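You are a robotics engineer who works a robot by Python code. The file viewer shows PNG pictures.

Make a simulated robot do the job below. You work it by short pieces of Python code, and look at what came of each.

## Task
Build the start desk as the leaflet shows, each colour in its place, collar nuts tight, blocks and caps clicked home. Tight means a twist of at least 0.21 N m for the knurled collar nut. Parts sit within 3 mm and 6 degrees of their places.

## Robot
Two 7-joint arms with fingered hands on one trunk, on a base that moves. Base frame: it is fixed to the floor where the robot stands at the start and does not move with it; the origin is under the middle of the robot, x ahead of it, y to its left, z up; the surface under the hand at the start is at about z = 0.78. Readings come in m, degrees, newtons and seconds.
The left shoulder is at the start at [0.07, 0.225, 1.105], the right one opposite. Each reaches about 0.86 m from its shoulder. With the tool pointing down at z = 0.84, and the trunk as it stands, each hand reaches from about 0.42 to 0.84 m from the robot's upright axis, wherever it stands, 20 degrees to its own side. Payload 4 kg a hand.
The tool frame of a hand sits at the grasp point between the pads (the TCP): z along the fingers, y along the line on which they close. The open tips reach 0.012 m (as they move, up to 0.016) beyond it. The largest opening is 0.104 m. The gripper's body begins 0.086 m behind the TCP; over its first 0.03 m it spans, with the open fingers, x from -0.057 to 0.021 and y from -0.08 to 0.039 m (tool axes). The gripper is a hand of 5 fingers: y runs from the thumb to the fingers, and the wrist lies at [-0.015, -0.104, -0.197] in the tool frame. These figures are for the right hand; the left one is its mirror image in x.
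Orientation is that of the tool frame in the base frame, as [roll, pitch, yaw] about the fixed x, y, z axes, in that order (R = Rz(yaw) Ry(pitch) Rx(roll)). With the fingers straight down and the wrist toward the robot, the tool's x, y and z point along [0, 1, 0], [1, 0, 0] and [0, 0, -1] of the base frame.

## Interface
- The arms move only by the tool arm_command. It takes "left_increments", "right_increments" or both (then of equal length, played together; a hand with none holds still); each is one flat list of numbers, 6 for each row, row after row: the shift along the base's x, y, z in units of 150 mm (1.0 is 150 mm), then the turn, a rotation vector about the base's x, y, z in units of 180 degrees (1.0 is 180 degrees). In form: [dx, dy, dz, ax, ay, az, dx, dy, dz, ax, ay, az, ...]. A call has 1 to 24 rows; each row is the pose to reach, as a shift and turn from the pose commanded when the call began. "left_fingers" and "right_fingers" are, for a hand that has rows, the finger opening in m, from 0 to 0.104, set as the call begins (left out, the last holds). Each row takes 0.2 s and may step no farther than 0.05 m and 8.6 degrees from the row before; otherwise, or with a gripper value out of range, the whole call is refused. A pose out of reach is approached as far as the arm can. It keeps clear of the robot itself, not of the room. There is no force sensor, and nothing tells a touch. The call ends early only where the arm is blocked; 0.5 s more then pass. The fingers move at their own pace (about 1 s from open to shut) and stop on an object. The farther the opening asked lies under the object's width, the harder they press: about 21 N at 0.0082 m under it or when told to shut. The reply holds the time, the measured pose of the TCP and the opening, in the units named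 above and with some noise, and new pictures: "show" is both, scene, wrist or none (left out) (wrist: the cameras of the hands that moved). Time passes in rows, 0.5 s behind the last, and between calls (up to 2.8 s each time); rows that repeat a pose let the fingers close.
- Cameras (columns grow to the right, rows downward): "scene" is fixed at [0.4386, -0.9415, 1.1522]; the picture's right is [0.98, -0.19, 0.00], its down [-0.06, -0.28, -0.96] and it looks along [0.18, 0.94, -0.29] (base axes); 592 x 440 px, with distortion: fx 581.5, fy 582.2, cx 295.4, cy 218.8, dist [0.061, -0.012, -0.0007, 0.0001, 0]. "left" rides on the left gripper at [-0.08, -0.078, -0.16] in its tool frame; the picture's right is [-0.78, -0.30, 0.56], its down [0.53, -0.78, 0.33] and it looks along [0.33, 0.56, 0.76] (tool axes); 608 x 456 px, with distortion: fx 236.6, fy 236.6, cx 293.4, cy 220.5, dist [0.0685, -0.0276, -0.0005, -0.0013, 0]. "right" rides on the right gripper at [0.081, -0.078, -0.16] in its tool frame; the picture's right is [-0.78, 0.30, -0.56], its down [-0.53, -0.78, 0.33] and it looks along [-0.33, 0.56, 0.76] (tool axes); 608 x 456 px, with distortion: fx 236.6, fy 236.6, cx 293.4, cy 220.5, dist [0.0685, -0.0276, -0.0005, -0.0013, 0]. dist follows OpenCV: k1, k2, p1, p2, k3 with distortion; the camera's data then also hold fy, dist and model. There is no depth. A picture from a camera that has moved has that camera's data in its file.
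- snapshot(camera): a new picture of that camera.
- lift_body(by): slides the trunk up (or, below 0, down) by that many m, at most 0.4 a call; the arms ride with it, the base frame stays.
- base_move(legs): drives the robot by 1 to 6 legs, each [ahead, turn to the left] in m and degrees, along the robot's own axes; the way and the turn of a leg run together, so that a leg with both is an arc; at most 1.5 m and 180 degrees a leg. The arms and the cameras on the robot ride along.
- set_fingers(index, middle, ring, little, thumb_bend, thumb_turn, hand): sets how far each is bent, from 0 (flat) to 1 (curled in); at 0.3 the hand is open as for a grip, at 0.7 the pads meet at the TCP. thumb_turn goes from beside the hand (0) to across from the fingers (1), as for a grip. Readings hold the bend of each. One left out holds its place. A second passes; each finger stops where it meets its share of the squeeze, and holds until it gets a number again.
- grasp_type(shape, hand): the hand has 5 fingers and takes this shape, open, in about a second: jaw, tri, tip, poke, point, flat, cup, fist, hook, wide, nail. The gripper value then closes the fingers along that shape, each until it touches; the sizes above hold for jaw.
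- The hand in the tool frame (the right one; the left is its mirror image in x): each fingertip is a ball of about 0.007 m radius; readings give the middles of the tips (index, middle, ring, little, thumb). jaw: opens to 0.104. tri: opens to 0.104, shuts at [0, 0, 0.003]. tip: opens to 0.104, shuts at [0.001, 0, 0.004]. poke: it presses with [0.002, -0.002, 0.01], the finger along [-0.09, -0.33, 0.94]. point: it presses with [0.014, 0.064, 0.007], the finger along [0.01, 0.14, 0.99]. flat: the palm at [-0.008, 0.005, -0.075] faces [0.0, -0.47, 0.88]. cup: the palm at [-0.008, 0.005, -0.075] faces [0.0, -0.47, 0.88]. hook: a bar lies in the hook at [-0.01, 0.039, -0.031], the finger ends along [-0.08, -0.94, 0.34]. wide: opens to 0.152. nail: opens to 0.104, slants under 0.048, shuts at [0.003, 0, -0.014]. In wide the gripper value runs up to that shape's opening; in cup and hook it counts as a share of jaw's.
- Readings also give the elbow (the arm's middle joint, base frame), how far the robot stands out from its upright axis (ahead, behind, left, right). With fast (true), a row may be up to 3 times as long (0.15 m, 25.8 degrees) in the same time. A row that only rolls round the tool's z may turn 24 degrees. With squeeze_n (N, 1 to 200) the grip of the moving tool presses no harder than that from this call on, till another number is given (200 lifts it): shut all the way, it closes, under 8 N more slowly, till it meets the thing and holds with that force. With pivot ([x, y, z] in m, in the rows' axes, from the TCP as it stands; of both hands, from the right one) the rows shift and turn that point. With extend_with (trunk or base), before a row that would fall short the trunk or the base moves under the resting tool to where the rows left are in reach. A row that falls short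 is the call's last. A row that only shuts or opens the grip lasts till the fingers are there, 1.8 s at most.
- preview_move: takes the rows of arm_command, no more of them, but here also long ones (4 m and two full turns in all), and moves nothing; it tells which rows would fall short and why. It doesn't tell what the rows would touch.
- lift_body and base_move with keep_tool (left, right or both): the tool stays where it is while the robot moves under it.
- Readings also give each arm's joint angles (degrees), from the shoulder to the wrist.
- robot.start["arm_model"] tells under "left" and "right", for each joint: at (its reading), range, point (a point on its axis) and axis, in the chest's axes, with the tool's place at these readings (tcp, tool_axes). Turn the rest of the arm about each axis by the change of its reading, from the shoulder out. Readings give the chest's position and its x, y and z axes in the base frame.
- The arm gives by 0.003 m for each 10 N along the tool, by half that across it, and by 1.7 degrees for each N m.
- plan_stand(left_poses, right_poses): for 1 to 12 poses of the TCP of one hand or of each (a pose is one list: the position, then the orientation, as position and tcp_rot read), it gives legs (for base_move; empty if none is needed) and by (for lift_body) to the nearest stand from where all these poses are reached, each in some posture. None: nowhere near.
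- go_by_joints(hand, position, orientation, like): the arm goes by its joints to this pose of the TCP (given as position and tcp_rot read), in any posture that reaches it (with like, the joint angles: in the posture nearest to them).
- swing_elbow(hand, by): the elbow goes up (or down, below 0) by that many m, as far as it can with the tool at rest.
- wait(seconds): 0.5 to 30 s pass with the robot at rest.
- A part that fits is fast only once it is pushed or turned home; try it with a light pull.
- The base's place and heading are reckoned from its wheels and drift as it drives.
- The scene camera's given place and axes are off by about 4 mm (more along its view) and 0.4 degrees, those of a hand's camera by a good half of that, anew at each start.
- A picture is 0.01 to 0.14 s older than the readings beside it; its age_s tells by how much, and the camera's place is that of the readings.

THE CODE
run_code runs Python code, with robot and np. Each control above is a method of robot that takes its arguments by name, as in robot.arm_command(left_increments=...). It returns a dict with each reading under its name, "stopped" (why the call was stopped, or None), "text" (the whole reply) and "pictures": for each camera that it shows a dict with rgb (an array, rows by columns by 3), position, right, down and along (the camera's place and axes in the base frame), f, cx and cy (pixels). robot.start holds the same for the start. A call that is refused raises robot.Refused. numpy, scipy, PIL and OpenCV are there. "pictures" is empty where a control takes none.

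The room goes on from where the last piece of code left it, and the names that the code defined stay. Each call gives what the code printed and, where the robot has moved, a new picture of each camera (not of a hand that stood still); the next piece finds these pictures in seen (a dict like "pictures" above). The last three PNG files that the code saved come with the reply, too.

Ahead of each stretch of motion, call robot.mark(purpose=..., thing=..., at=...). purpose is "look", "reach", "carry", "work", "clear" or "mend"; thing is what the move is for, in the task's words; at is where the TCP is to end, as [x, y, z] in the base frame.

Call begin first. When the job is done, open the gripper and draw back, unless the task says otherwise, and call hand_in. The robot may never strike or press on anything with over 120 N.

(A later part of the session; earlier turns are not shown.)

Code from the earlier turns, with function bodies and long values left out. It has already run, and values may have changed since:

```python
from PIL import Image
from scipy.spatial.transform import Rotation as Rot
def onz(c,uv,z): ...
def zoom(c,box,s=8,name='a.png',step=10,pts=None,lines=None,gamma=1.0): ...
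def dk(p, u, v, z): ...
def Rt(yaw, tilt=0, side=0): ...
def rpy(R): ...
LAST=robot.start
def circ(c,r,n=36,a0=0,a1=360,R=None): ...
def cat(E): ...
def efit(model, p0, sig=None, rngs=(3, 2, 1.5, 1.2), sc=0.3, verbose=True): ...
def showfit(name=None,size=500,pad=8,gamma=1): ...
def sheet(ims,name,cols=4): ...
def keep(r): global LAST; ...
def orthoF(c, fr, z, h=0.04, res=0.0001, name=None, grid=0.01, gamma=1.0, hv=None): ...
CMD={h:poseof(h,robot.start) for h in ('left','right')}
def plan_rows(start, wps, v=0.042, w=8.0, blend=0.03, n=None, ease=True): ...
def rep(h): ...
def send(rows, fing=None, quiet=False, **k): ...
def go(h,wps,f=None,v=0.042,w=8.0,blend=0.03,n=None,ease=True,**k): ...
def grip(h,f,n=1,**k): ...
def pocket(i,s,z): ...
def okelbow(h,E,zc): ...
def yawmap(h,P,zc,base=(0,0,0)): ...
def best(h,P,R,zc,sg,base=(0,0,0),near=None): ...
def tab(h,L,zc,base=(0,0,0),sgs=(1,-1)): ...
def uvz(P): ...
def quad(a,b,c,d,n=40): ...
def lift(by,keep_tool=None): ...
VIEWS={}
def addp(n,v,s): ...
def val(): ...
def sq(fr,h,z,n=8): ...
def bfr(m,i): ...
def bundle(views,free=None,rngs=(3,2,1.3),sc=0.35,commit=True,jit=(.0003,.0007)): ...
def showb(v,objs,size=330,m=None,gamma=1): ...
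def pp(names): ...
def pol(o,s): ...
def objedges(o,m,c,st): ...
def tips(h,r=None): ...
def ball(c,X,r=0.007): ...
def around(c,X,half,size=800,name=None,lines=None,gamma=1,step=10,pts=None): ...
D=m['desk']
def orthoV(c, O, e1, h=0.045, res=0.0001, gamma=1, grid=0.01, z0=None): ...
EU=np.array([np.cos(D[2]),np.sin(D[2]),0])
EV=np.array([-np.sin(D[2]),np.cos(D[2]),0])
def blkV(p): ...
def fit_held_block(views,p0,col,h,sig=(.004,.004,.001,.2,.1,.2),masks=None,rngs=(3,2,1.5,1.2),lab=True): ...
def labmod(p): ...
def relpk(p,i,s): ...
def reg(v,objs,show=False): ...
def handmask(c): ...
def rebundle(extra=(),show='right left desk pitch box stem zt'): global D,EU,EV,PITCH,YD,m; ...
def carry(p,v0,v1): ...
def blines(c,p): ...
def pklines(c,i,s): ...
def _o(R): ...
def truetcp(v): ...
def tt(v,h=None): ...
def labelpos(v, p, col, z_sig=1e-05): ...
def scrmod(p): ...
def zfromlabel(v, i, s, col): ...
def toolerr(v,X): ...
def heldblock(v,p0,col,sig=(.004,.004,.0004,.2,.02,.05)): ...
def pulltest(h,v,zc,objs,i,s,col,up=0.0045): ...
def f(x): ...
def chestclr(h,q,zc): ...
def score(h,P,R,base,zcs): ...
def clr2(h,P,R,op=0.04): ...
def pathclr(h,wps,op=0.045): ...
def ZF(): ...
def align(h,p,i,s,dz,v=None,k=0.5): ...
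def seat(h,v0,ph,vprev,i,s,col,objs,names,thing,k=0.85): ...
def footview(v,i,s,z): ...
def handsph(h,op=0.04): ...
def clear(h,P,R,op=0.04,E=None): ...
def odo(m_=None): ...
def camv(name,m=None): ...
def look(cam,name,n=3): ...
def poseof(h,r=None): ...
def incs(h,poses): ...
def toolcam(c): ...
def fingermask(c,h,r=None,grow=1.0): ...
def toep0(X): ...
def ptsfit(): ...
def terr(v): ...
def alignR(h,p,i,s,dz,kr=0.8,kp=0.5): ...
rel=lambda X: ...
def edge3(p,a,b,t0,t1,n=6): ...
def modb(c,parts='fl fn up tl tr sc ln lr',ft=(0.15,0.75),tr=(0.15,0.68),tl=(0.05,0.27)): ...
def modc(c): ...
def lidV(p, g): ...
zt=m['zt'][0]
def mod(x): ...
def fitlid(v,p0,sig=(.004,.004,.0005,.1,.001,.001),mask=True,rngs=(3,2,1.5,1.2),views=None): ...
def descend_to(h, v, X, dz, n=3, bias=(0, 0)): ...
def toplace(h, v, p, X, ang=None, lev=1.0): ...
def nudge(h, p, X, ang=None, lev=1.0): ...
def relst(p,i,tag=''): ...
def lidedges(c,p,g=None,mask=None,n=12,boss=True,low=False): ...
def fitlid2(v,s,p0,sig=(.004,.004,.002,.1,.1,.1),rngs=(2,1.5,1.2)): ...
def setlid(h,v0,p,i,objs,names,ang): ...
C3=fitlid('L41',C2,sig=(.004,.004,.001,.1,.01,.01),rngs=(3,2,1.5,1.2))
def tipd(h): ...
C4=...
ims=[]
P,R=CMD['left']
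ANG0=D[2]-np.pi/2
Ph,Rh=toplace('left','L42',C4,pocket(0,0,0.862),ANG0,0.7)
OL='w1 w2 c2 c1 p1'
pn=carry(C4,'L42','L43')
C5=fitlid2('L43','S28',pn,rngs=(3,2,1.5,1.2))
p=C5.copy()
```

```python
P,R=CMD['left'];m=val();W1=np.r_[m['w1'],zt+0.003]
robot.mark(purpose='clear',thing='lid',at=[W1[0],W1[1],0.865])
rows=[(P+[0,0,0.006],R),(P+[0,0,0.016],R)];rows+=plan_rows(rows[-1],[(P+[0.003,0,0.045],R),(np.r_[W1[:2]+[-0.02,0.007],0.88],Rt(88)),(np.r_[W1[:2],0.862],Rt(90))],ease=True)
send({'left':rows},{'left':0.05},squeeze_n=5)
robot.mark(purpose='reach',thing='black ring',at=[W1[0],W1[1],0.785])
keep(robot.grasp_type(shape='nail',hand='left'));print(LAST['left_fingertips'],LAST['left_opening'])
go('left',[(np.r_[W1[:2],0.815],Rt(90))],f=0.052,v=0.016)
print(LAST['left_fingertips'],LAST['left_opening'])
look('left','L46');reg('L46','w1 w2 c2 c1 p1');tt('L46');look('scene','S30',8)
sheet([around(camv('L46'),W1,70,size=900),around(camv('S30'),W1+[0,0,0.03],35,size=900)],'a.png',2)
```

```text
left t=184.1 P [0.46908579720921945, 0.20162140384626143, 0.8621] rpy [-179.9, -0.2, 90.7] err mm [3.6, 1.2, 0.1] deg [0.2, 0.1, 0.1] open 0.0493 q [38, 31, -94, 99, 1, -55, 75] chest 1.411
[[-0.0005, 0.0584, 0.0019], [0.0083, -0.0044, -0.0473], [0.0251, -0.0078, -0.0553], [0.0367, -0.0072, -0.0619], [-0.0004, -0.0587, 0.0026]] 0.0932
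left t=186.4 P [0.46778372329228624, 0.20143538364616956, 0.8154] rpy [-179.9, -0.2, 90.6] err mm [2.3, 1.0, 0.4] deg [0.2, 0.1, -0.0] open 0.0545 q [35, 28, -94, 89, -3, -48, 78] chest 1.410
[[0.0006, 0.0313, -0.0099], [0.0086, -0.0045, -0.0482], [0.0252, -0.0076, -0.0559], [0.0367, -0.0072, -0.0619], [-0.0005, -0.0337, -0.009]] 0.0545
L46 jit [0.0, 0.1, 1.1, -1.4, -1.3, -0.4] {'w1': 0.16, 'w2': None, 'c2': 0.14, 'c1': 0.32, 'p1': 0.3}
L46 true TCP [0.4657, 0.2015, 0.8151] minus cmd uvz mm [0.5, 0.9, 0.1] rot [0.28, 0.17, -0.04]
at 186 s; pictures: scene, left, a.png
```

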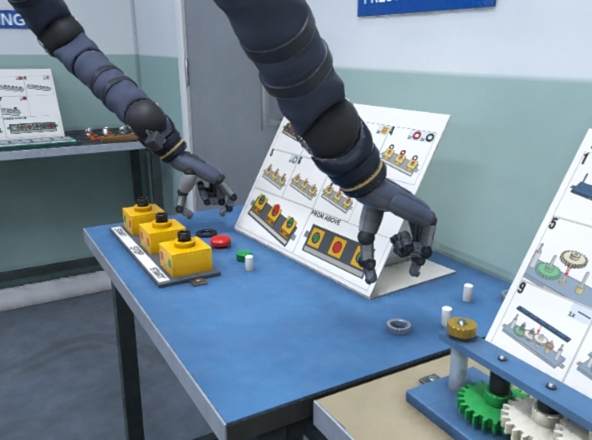

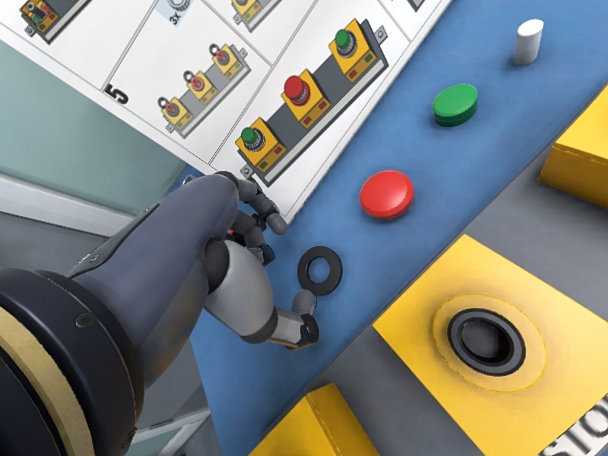

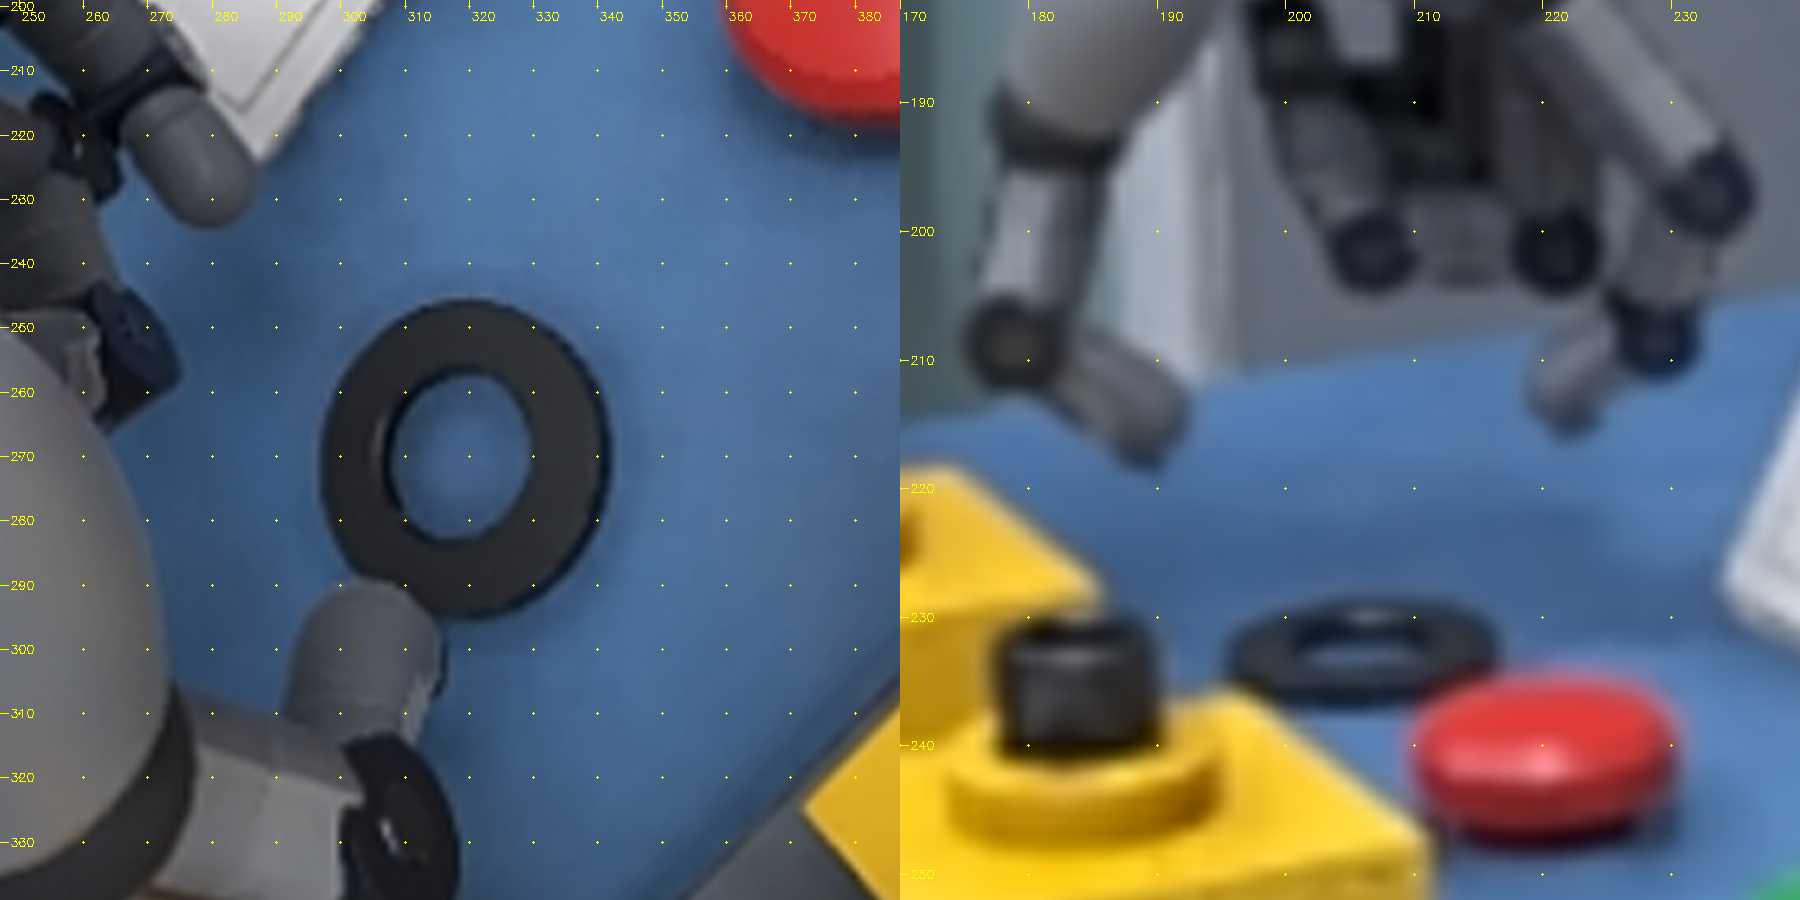

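```python
Pt,Rtr=truetcp('L46');cs=camv('S30')
im=orthoV(cs,Pt+[0,0,0.005],Rtr[:,1],h=0.07,res=0.0001,grid=0.01,gamma=0.8);Image.fromarray(im).save('a.png')
RG=np.array([0.0219,0.0031,0.0115])
def ringedges(c,p,g=None,mask=None,o=None,n=16):
    # p: centre of the top face, (unused yaw), pitch, roll
    g=RG if g is None else g;R=Rot.from_euler('ZYX',[0,p[4],p[5]]).as_matrix() if len(p)>3 else np.eye(3);O=np.array(p[:3])
    e=R.T@(c['position']-O);az=np.degrees(np.arctan2(e[1],e[0]));B=O+R@[0,0,-g[1]];mk={} if mask is None else dict(mask=mask)
    return [(c,cat([circ(O,g[0],n,az+100,az+260,R=R),circ(B,g[0],n,az-80,az+80,R=R)]),dict(o,**mk)),
            (c,cat([circ(O,g[2],n//2,az-70,az+70,R=R),circ(B,g[2],n//2,az+115,az+245,R=R)]),dict(o,sign=-o['sign'],**mk))]
BLK=dict(w=[0,.4,.6],sign=-1,thr=4);RDR=dict(w=[1,-.3,-.7],sign=1,thr=8)
c=camv('L46');mk=handmask(VIEWS['L46'])
x=efit(lambda x:ringedges(c,np.r_[x[:2],zt+x[3]],x[2:],mk,BLK)+ringedges(camv('L41'),np.r_[x[:2],zt+x[3]],x[2:],None,BLK),np.r_[W1[:2],RG],(.003,.003,.001,.001,.002));showfit('b.png',700)
toolerr('L46',np.r_[x[:2],zt]);
```

```text
fit [0.4654, 0.2004, 0.022, 0.0035, 0.0116] sd [0.0001, 0.0, 0.0001, 0.0002, 0.0001] n 92 mad 0.07
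target in tool mm [-1.2 -0.1 34. ]
at 186 s; pictures: a.png, b.png
```

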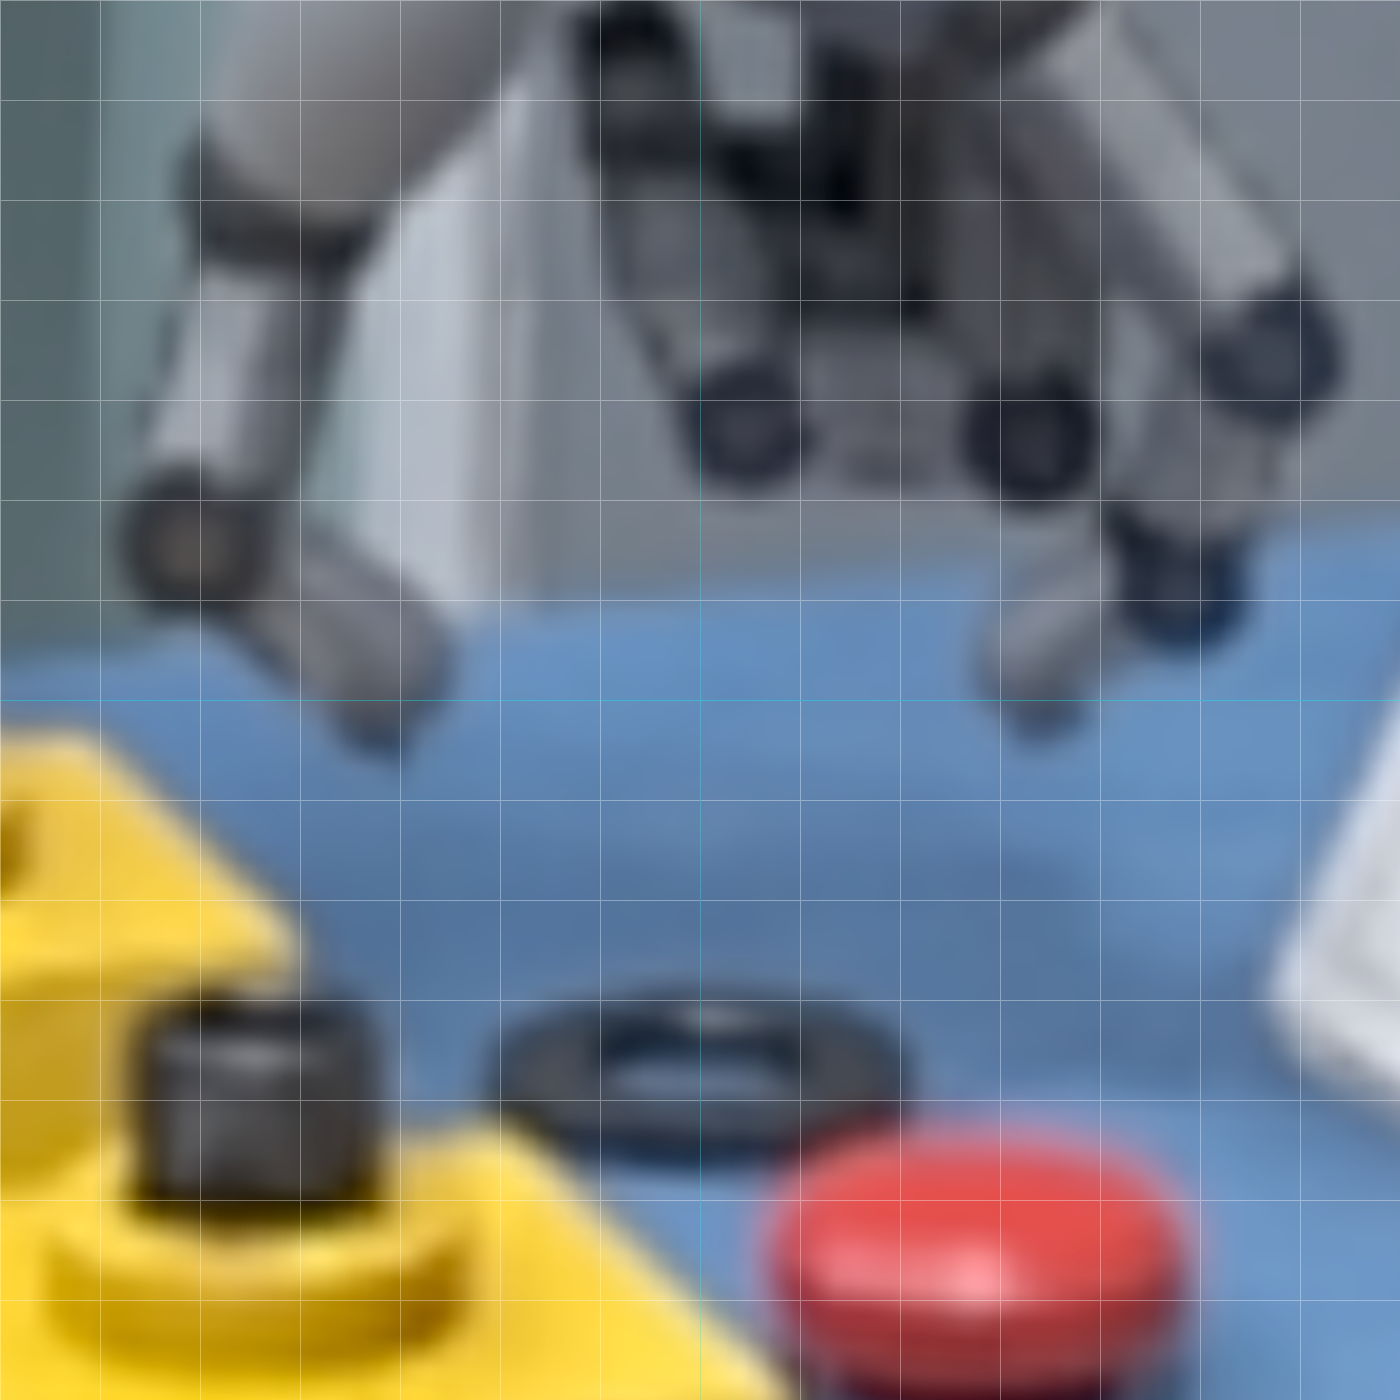

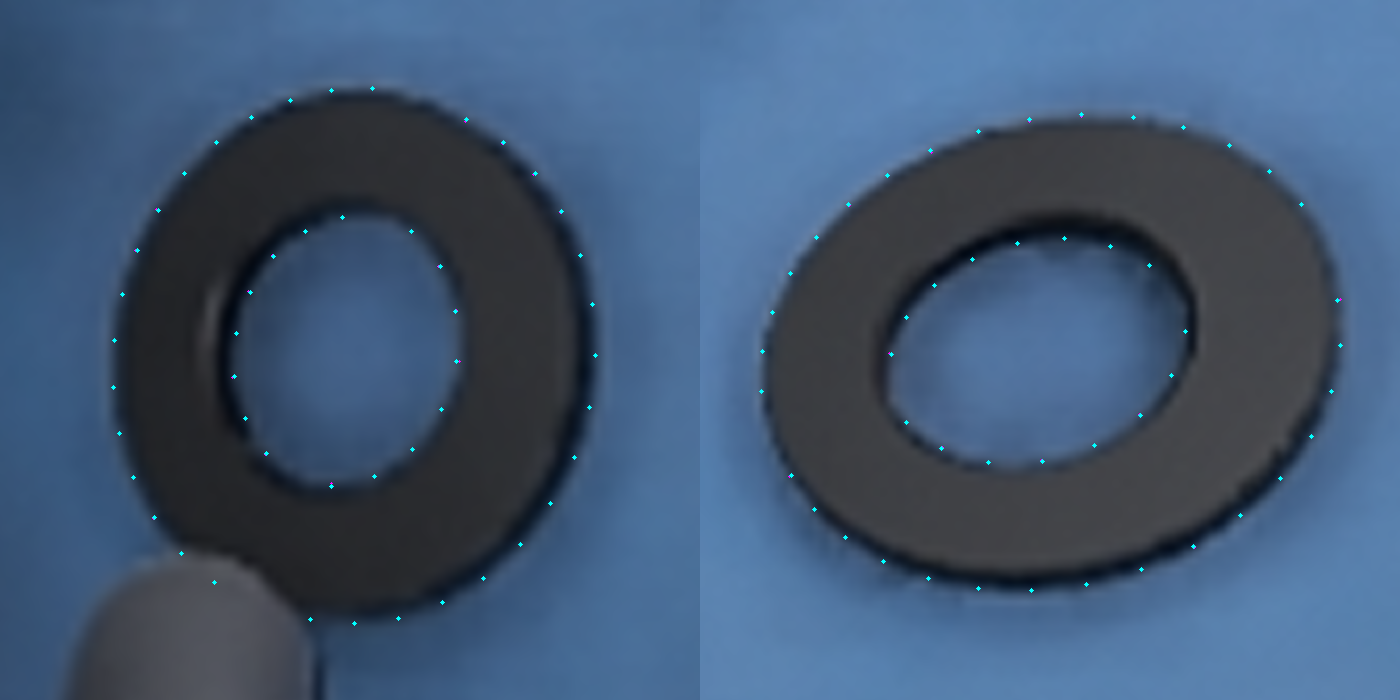

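```python
RG=np.array([0.022,0.0033,0.0116]);W1=np.r_[x[:2],zt+RG[1]]
P,R=CMD['left'];Pt,Rtr=truetcp('L46')
P1=P+Rtr@[-0.0012,0.0005,0]
go('left',[(np.r_[P1[:2],0.789],R)],f=0.043,n=3)
print(LAST['left_fingertips'],LAST['left_opening'])
look('left','L47');reg('L47','w1 c2 c1 p1');tt('L47');look('scene','S31',8);toolerr('L47',np.r_[W1[:2],zt])
Pt,Rtr=truetcp('L47');cs=camv('S31')
sheet([around(camv('L47'),W1,60,size=900),orthoV(cs,Pt,Rtr[:,1],h=0.045,res=0.0001,grid=0.01,gamma=0.8)],'a.png',2)
```

```text
left t=187.4 P [0.46848045943994054, 0.20112787959651837, 0.7905] rpy [-179.8, -0.3, 90.7] err mm [2.5, 1.9, 1.5] deg [0.3, 0.2, 0.1] open 0.0428 q [33, 26, -94, 83, -6, -45, 79] chest 1.410
[[-0.0008, 0.0282, -0.0137], [0.0088, -0.0033, -0.0469], [0.0252, -0.0076, -0.0559], [0.0367, -0.0072, -0.0619], [-0.001, -0.0307, -0.0162]] 0.0428
L47 jit [0.4, 0.4, -0.1, -1.3, 0.5, 0.8] {'w1': 0.21, 'c2': 0.18, 'c1': 0.31, 'p1': 0.46}
L47 true TCP [0.4664, 0.2001, 0.7895] minus cmd uvz mm [0.7, 0.6, 0.5] rot [0.29, 0.24, -0.04]
target in tool mm [ 0.3 -0.9  8.4]
at 187 s; pictures: scene, left, a.png
```

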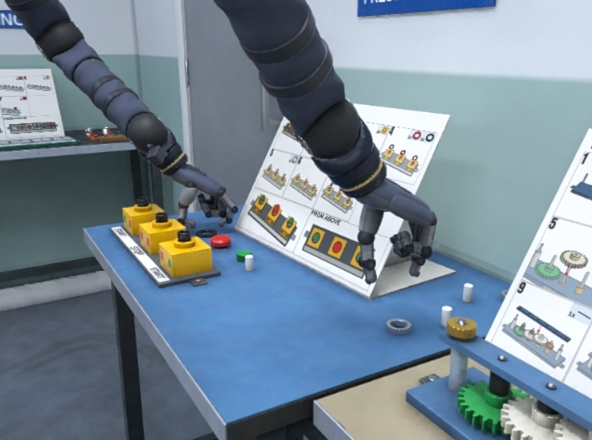

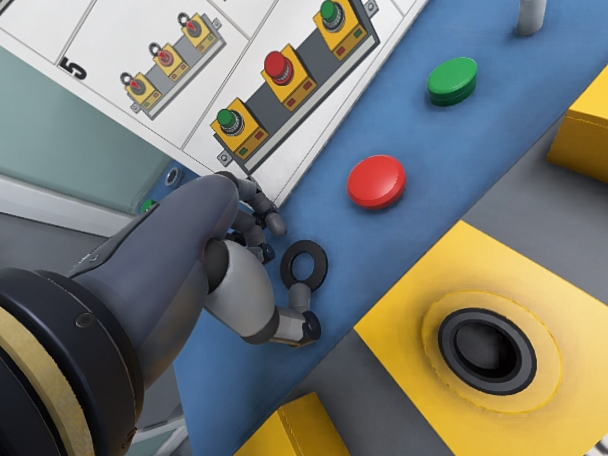

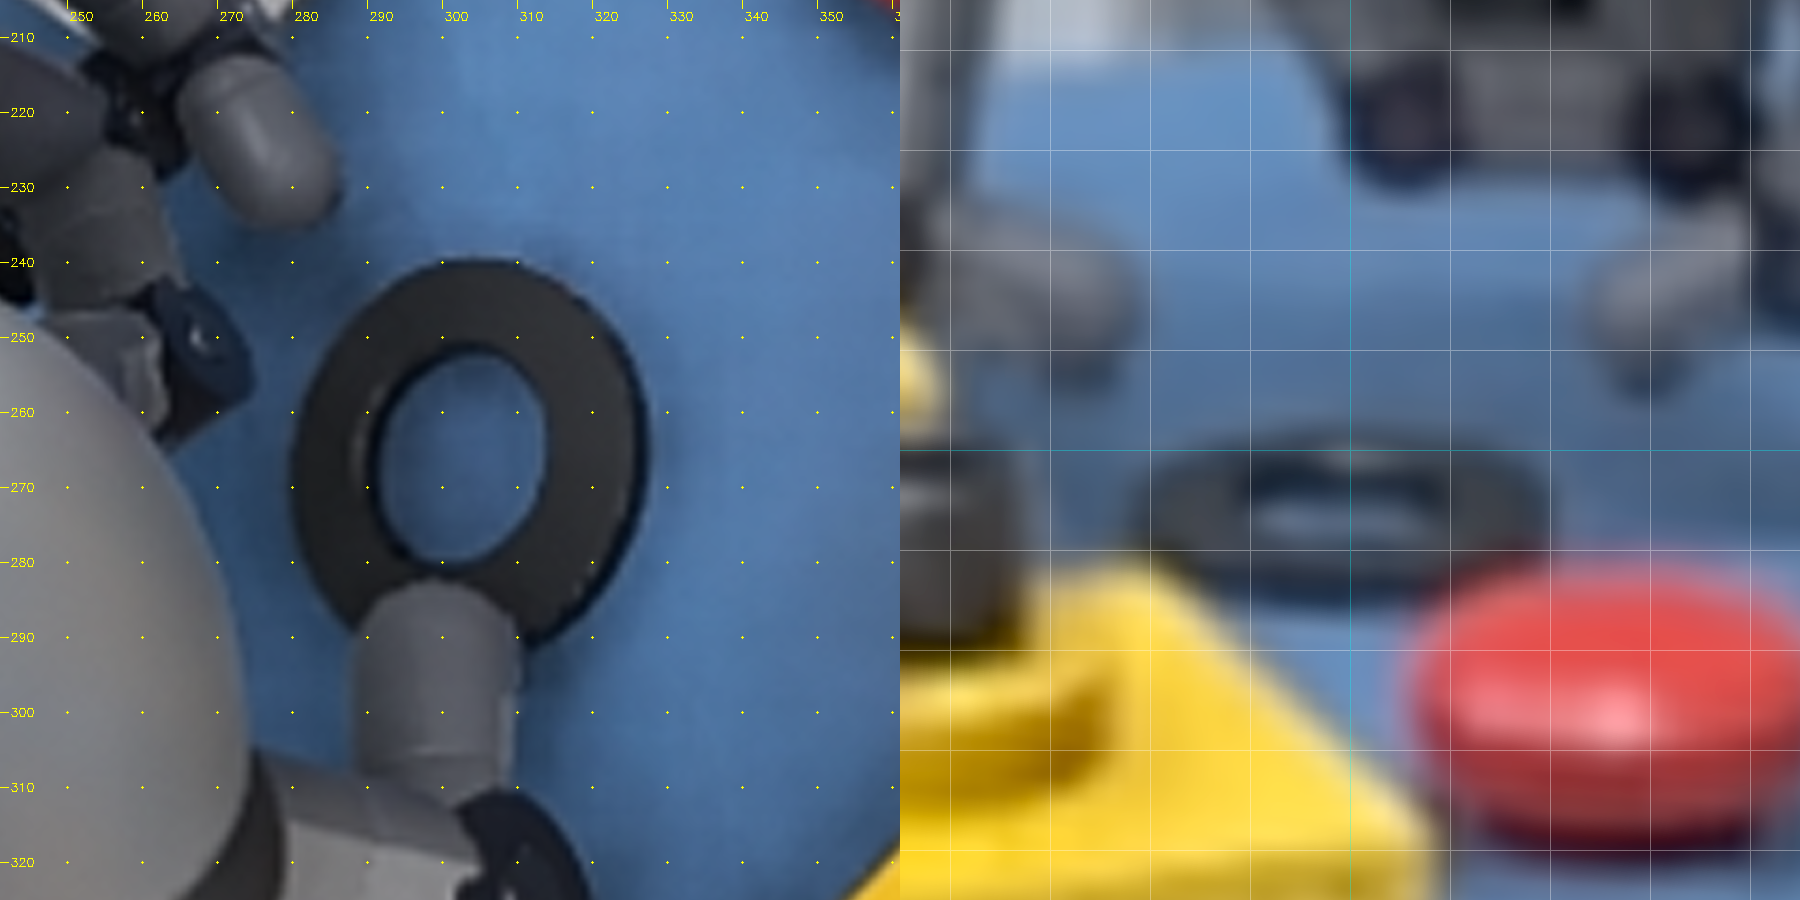

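```python
c=camv('L47')
for px in ((330,357),(300,385),(480,205),(530,160)):
    X=onz(c,np.array(px,float),0.789);d=X-np.r_[D[:2],0];print(px,'u %.4f v %.4f'%(d@EU,d@EV))
Pt,Rtr=truetcp('L47')
X=Pt+Rtr@[0,-0.059,-0.02];d=X-np.r_[D[:2],0];print('knuckle back u %.4f v %.4f'%(d@EU,d@EV))
fr0=[D[0],D[1],D[2]]
orthoF(c,[*dk(D,0.06,0.06,0)[:2],D[2]],0.789,h=0.06,res=0.00012,name='a.png');
Image.fromarray(orthoV(camv('S31'),Pt+[0,0,0.02],Rtr[:,1],h=0.08,res=0.00016,grid=0.01,gamma=0.8)).save('b.png')
```

```text
(330, 357) u 0.0406 v 0.0694
(300, 385) u 0.0422 v 0.0977
(480, 205) u 0.0404 v -0.0564
(530, 160) u 0.0387 v -0.0882
knuckle back u 0.0477 v 0.0663
at 187 s; pictures: a.png, b.png
```

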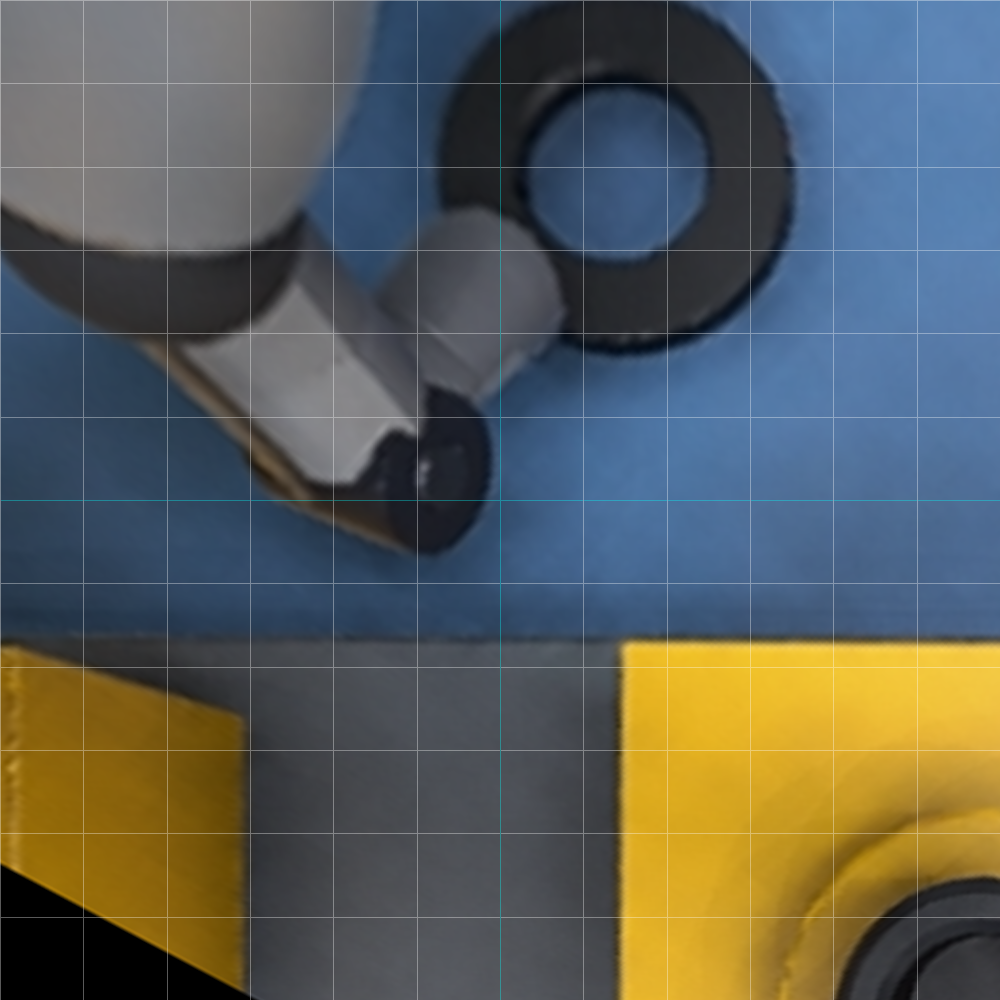

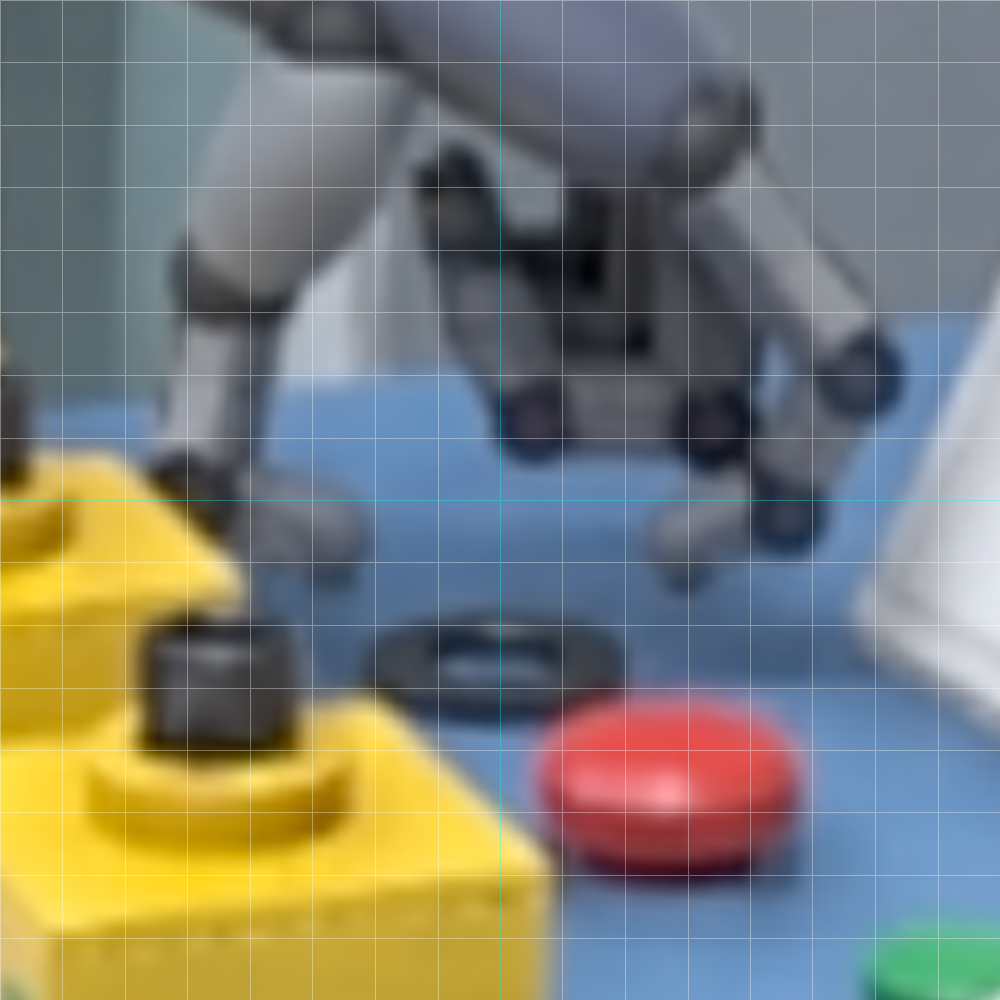

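```python
P,R=CMD['left'];Pt,Rtr=truetcp('L47')
P1=P+Rtr@[0.0005,0.0,0];P1[2]=0.7738
robot.mark(purpose='reach',thing='black ring',at=P1.tolist())
send({'left':[(P1+[0,0,d],R) for d in (0.006,0.0015,0)]})
look('left','L48');reg('L48','w1 c2 c1 p1');tt('L48')
grip('left',0.0,squeeze_n=5);tipd('left')
look('left','L49');reg('L49','c2 c1 p1');tt('L49');look('scene','S32',8)
Pt,Rtr=truetcp('L49');cs=camv('S32')
sheet([around(camv('L48'),W1,60,size=900),around(camv('L49'),W1,60,size=900),orthoV(cs,Pt+[0,0,0.01],Rtr[:,1],h=0.045,res=0.0001,grid=0.01,gamma=0.8)],'a.png',2)
```

```text
left t=188.5 P [0.46698162051177833, 0.20124399104050908, 0.7747] rpy [-179.8, -0.2, 90.6] err mm [1.0, 1.5, 0.9] deg [0.2, 0.2, -0.0] open 0.0438 q [32, 25, -93, 80, -8, -42, 80] chest 1.410
L48 jit [-0.3, -0.7, -0.8, 1.9, 0.2, 0.8] {'w1': 0.26, 'c2': 0.12, 'c1': 0.31, 'p1': 0.47}
L48 true TCP [0.4658, 0.201, 0.7744] minus cmd uvz mm [0.3, 1.2, 0.6] rot [0.3, 0.08, -0.05]
left t=189.6 P [0.466982694992892, 0.20134398526779412, 0.7751] rpy [-179.9, -0.2, 90.6] err mm [1.0, 1.6, 1.3] deg [0.2, 0.1, -0.0] open 0.0375 q [32, 25, -93, 80, -7, -42, 79] chest 1.410
tips [-0.0011  0.026  -0.0145] [-0.0009 -0.0273 -0.0149] apart 0.0533
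L49 jit [0.1, -0.7, -0.3, 2.0, 0.6, 0.8] {'c2': 0.15, 'c1': 0.33, 'p1': 0.33}
L49 true TCP [0.466, 0.2009, 0.7743] minus cmd uvz mm [0.4, 1.1, 0.5] rot [0.3, 0.06, -0.06]
at 190 s; pictures: scene, left, a.png
```

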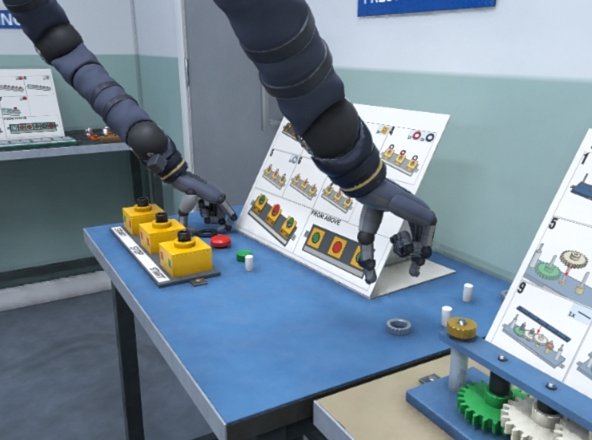

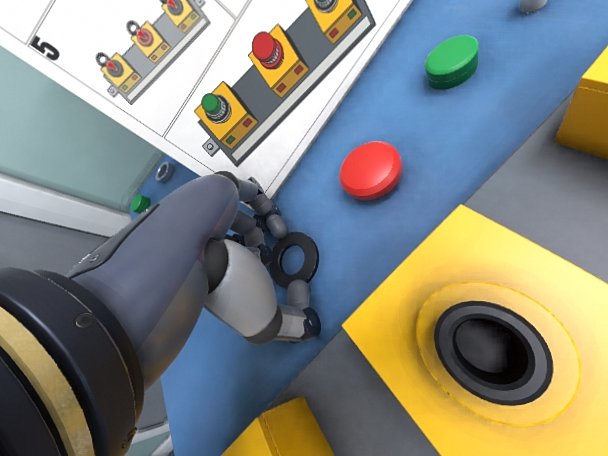

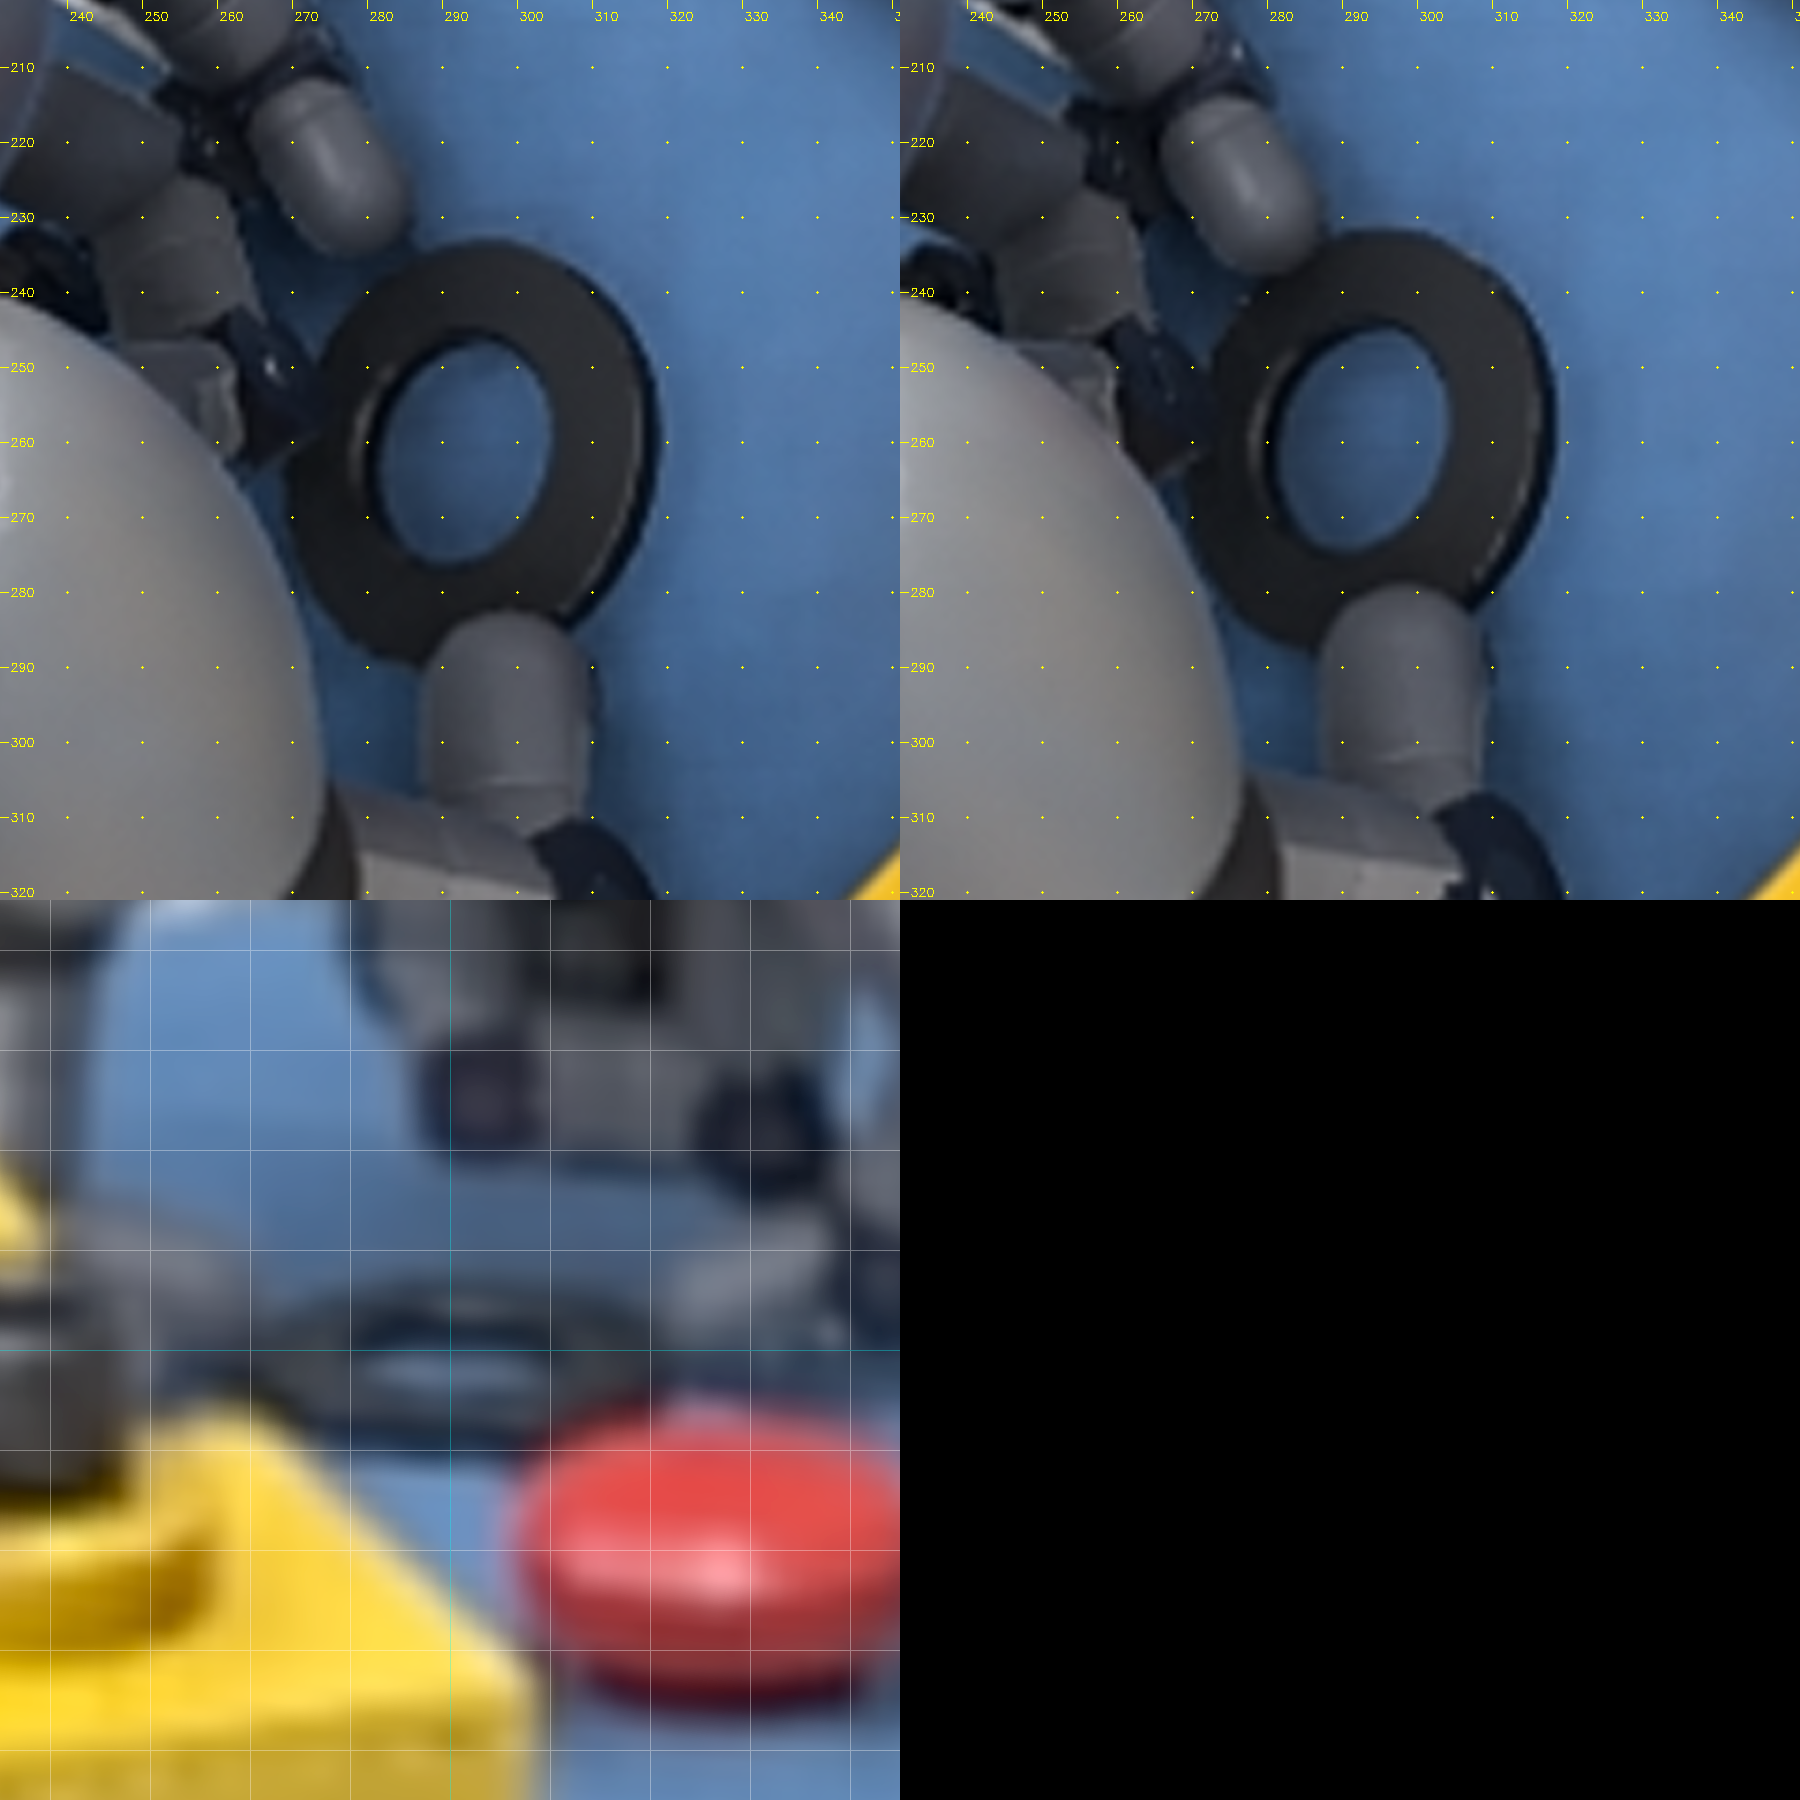

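```python
P,R=CMD['left']
robot.mark(purpose='carry',thing='black ring',at=pocket(2,0,0.85).tolist())
send({'left':[(P+[0,0,d],R) for d in (0.006,0.014,0.022)]});tipd('left')
look('left','L50');reg('L50','c2 c1 p1');tt('L50');look('scene','S33',8)
Pt,Rtr=truetcp('L50');cs=camv('S33');c=camv('L50')
def fitring(v,p0,o,s=None,sig=(.004,.004,.002,.001,.15,.15),rngs=(3,2,1.5,1.2),os=None):
    c=camv(v);mk=handmask(VIEWS[v])
    if s: cs=camv(s);ms=fingermask(cs,c['cam'],r=VIEWS[v]['read'],grow=1.4)
    return efit(lambda p:ringedges(c,p,None,mk,o)+(ringedges(cs,p,None,ms,os or o)[:1] if s else []),p0,sig,rngs=rngs)
q=fitring('L50',np.r_[Pt+Rtr@[0,0.0005,-0.010],0,0,0],BLK,'S33');toolerr('L50',q[:3]);im=showfit(None,900)
sheet([im,orthoV(cs,Pt+[0,0,0.01],Rtr[:,1],h=0.045,res=0.0001,grid=0.01,gamma=0.8)],'a.png',2)
```

```text
left t=190.6 P [0.4676837290650012, 0.20143645812728325, 0.7967] rpy [-179.9, -0.3, 90.6] err mm [1.7, 1.7, 0.9] deg [0.3, 0.1, -0.0] open 0.0373 q [34, 27, -94, 85, -5, -46, 79] chest 1.408
tips [-0.0011  0.026  -0.0145] [-0.0021 -0.0264 -0.0146] apart 0.0524
L50 jit [0.8, 0.2, 0.5, -0.9, 0.9, 1.2] {'c2': 0.15, 'c1': 0.27, 'p1': 0.37}
L50 true TCP [0.4658, 0.2006, 0.7967] minus cmd uvz mm [0.1, 0.8, 0.9] rot [0.4, 0.16, -0.05]
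fit [0.4678, 0.2002, 0.8052, 0.0, -0.0128, 0.022] sd [0.0001, 0.0001, 0.0002, 0.001, 0.009, 0.0072] n 51 mad 0.13
target in tool mm [-0.3  2.  -8.5]
at 191 s; pictures: scene, left, a.png
```

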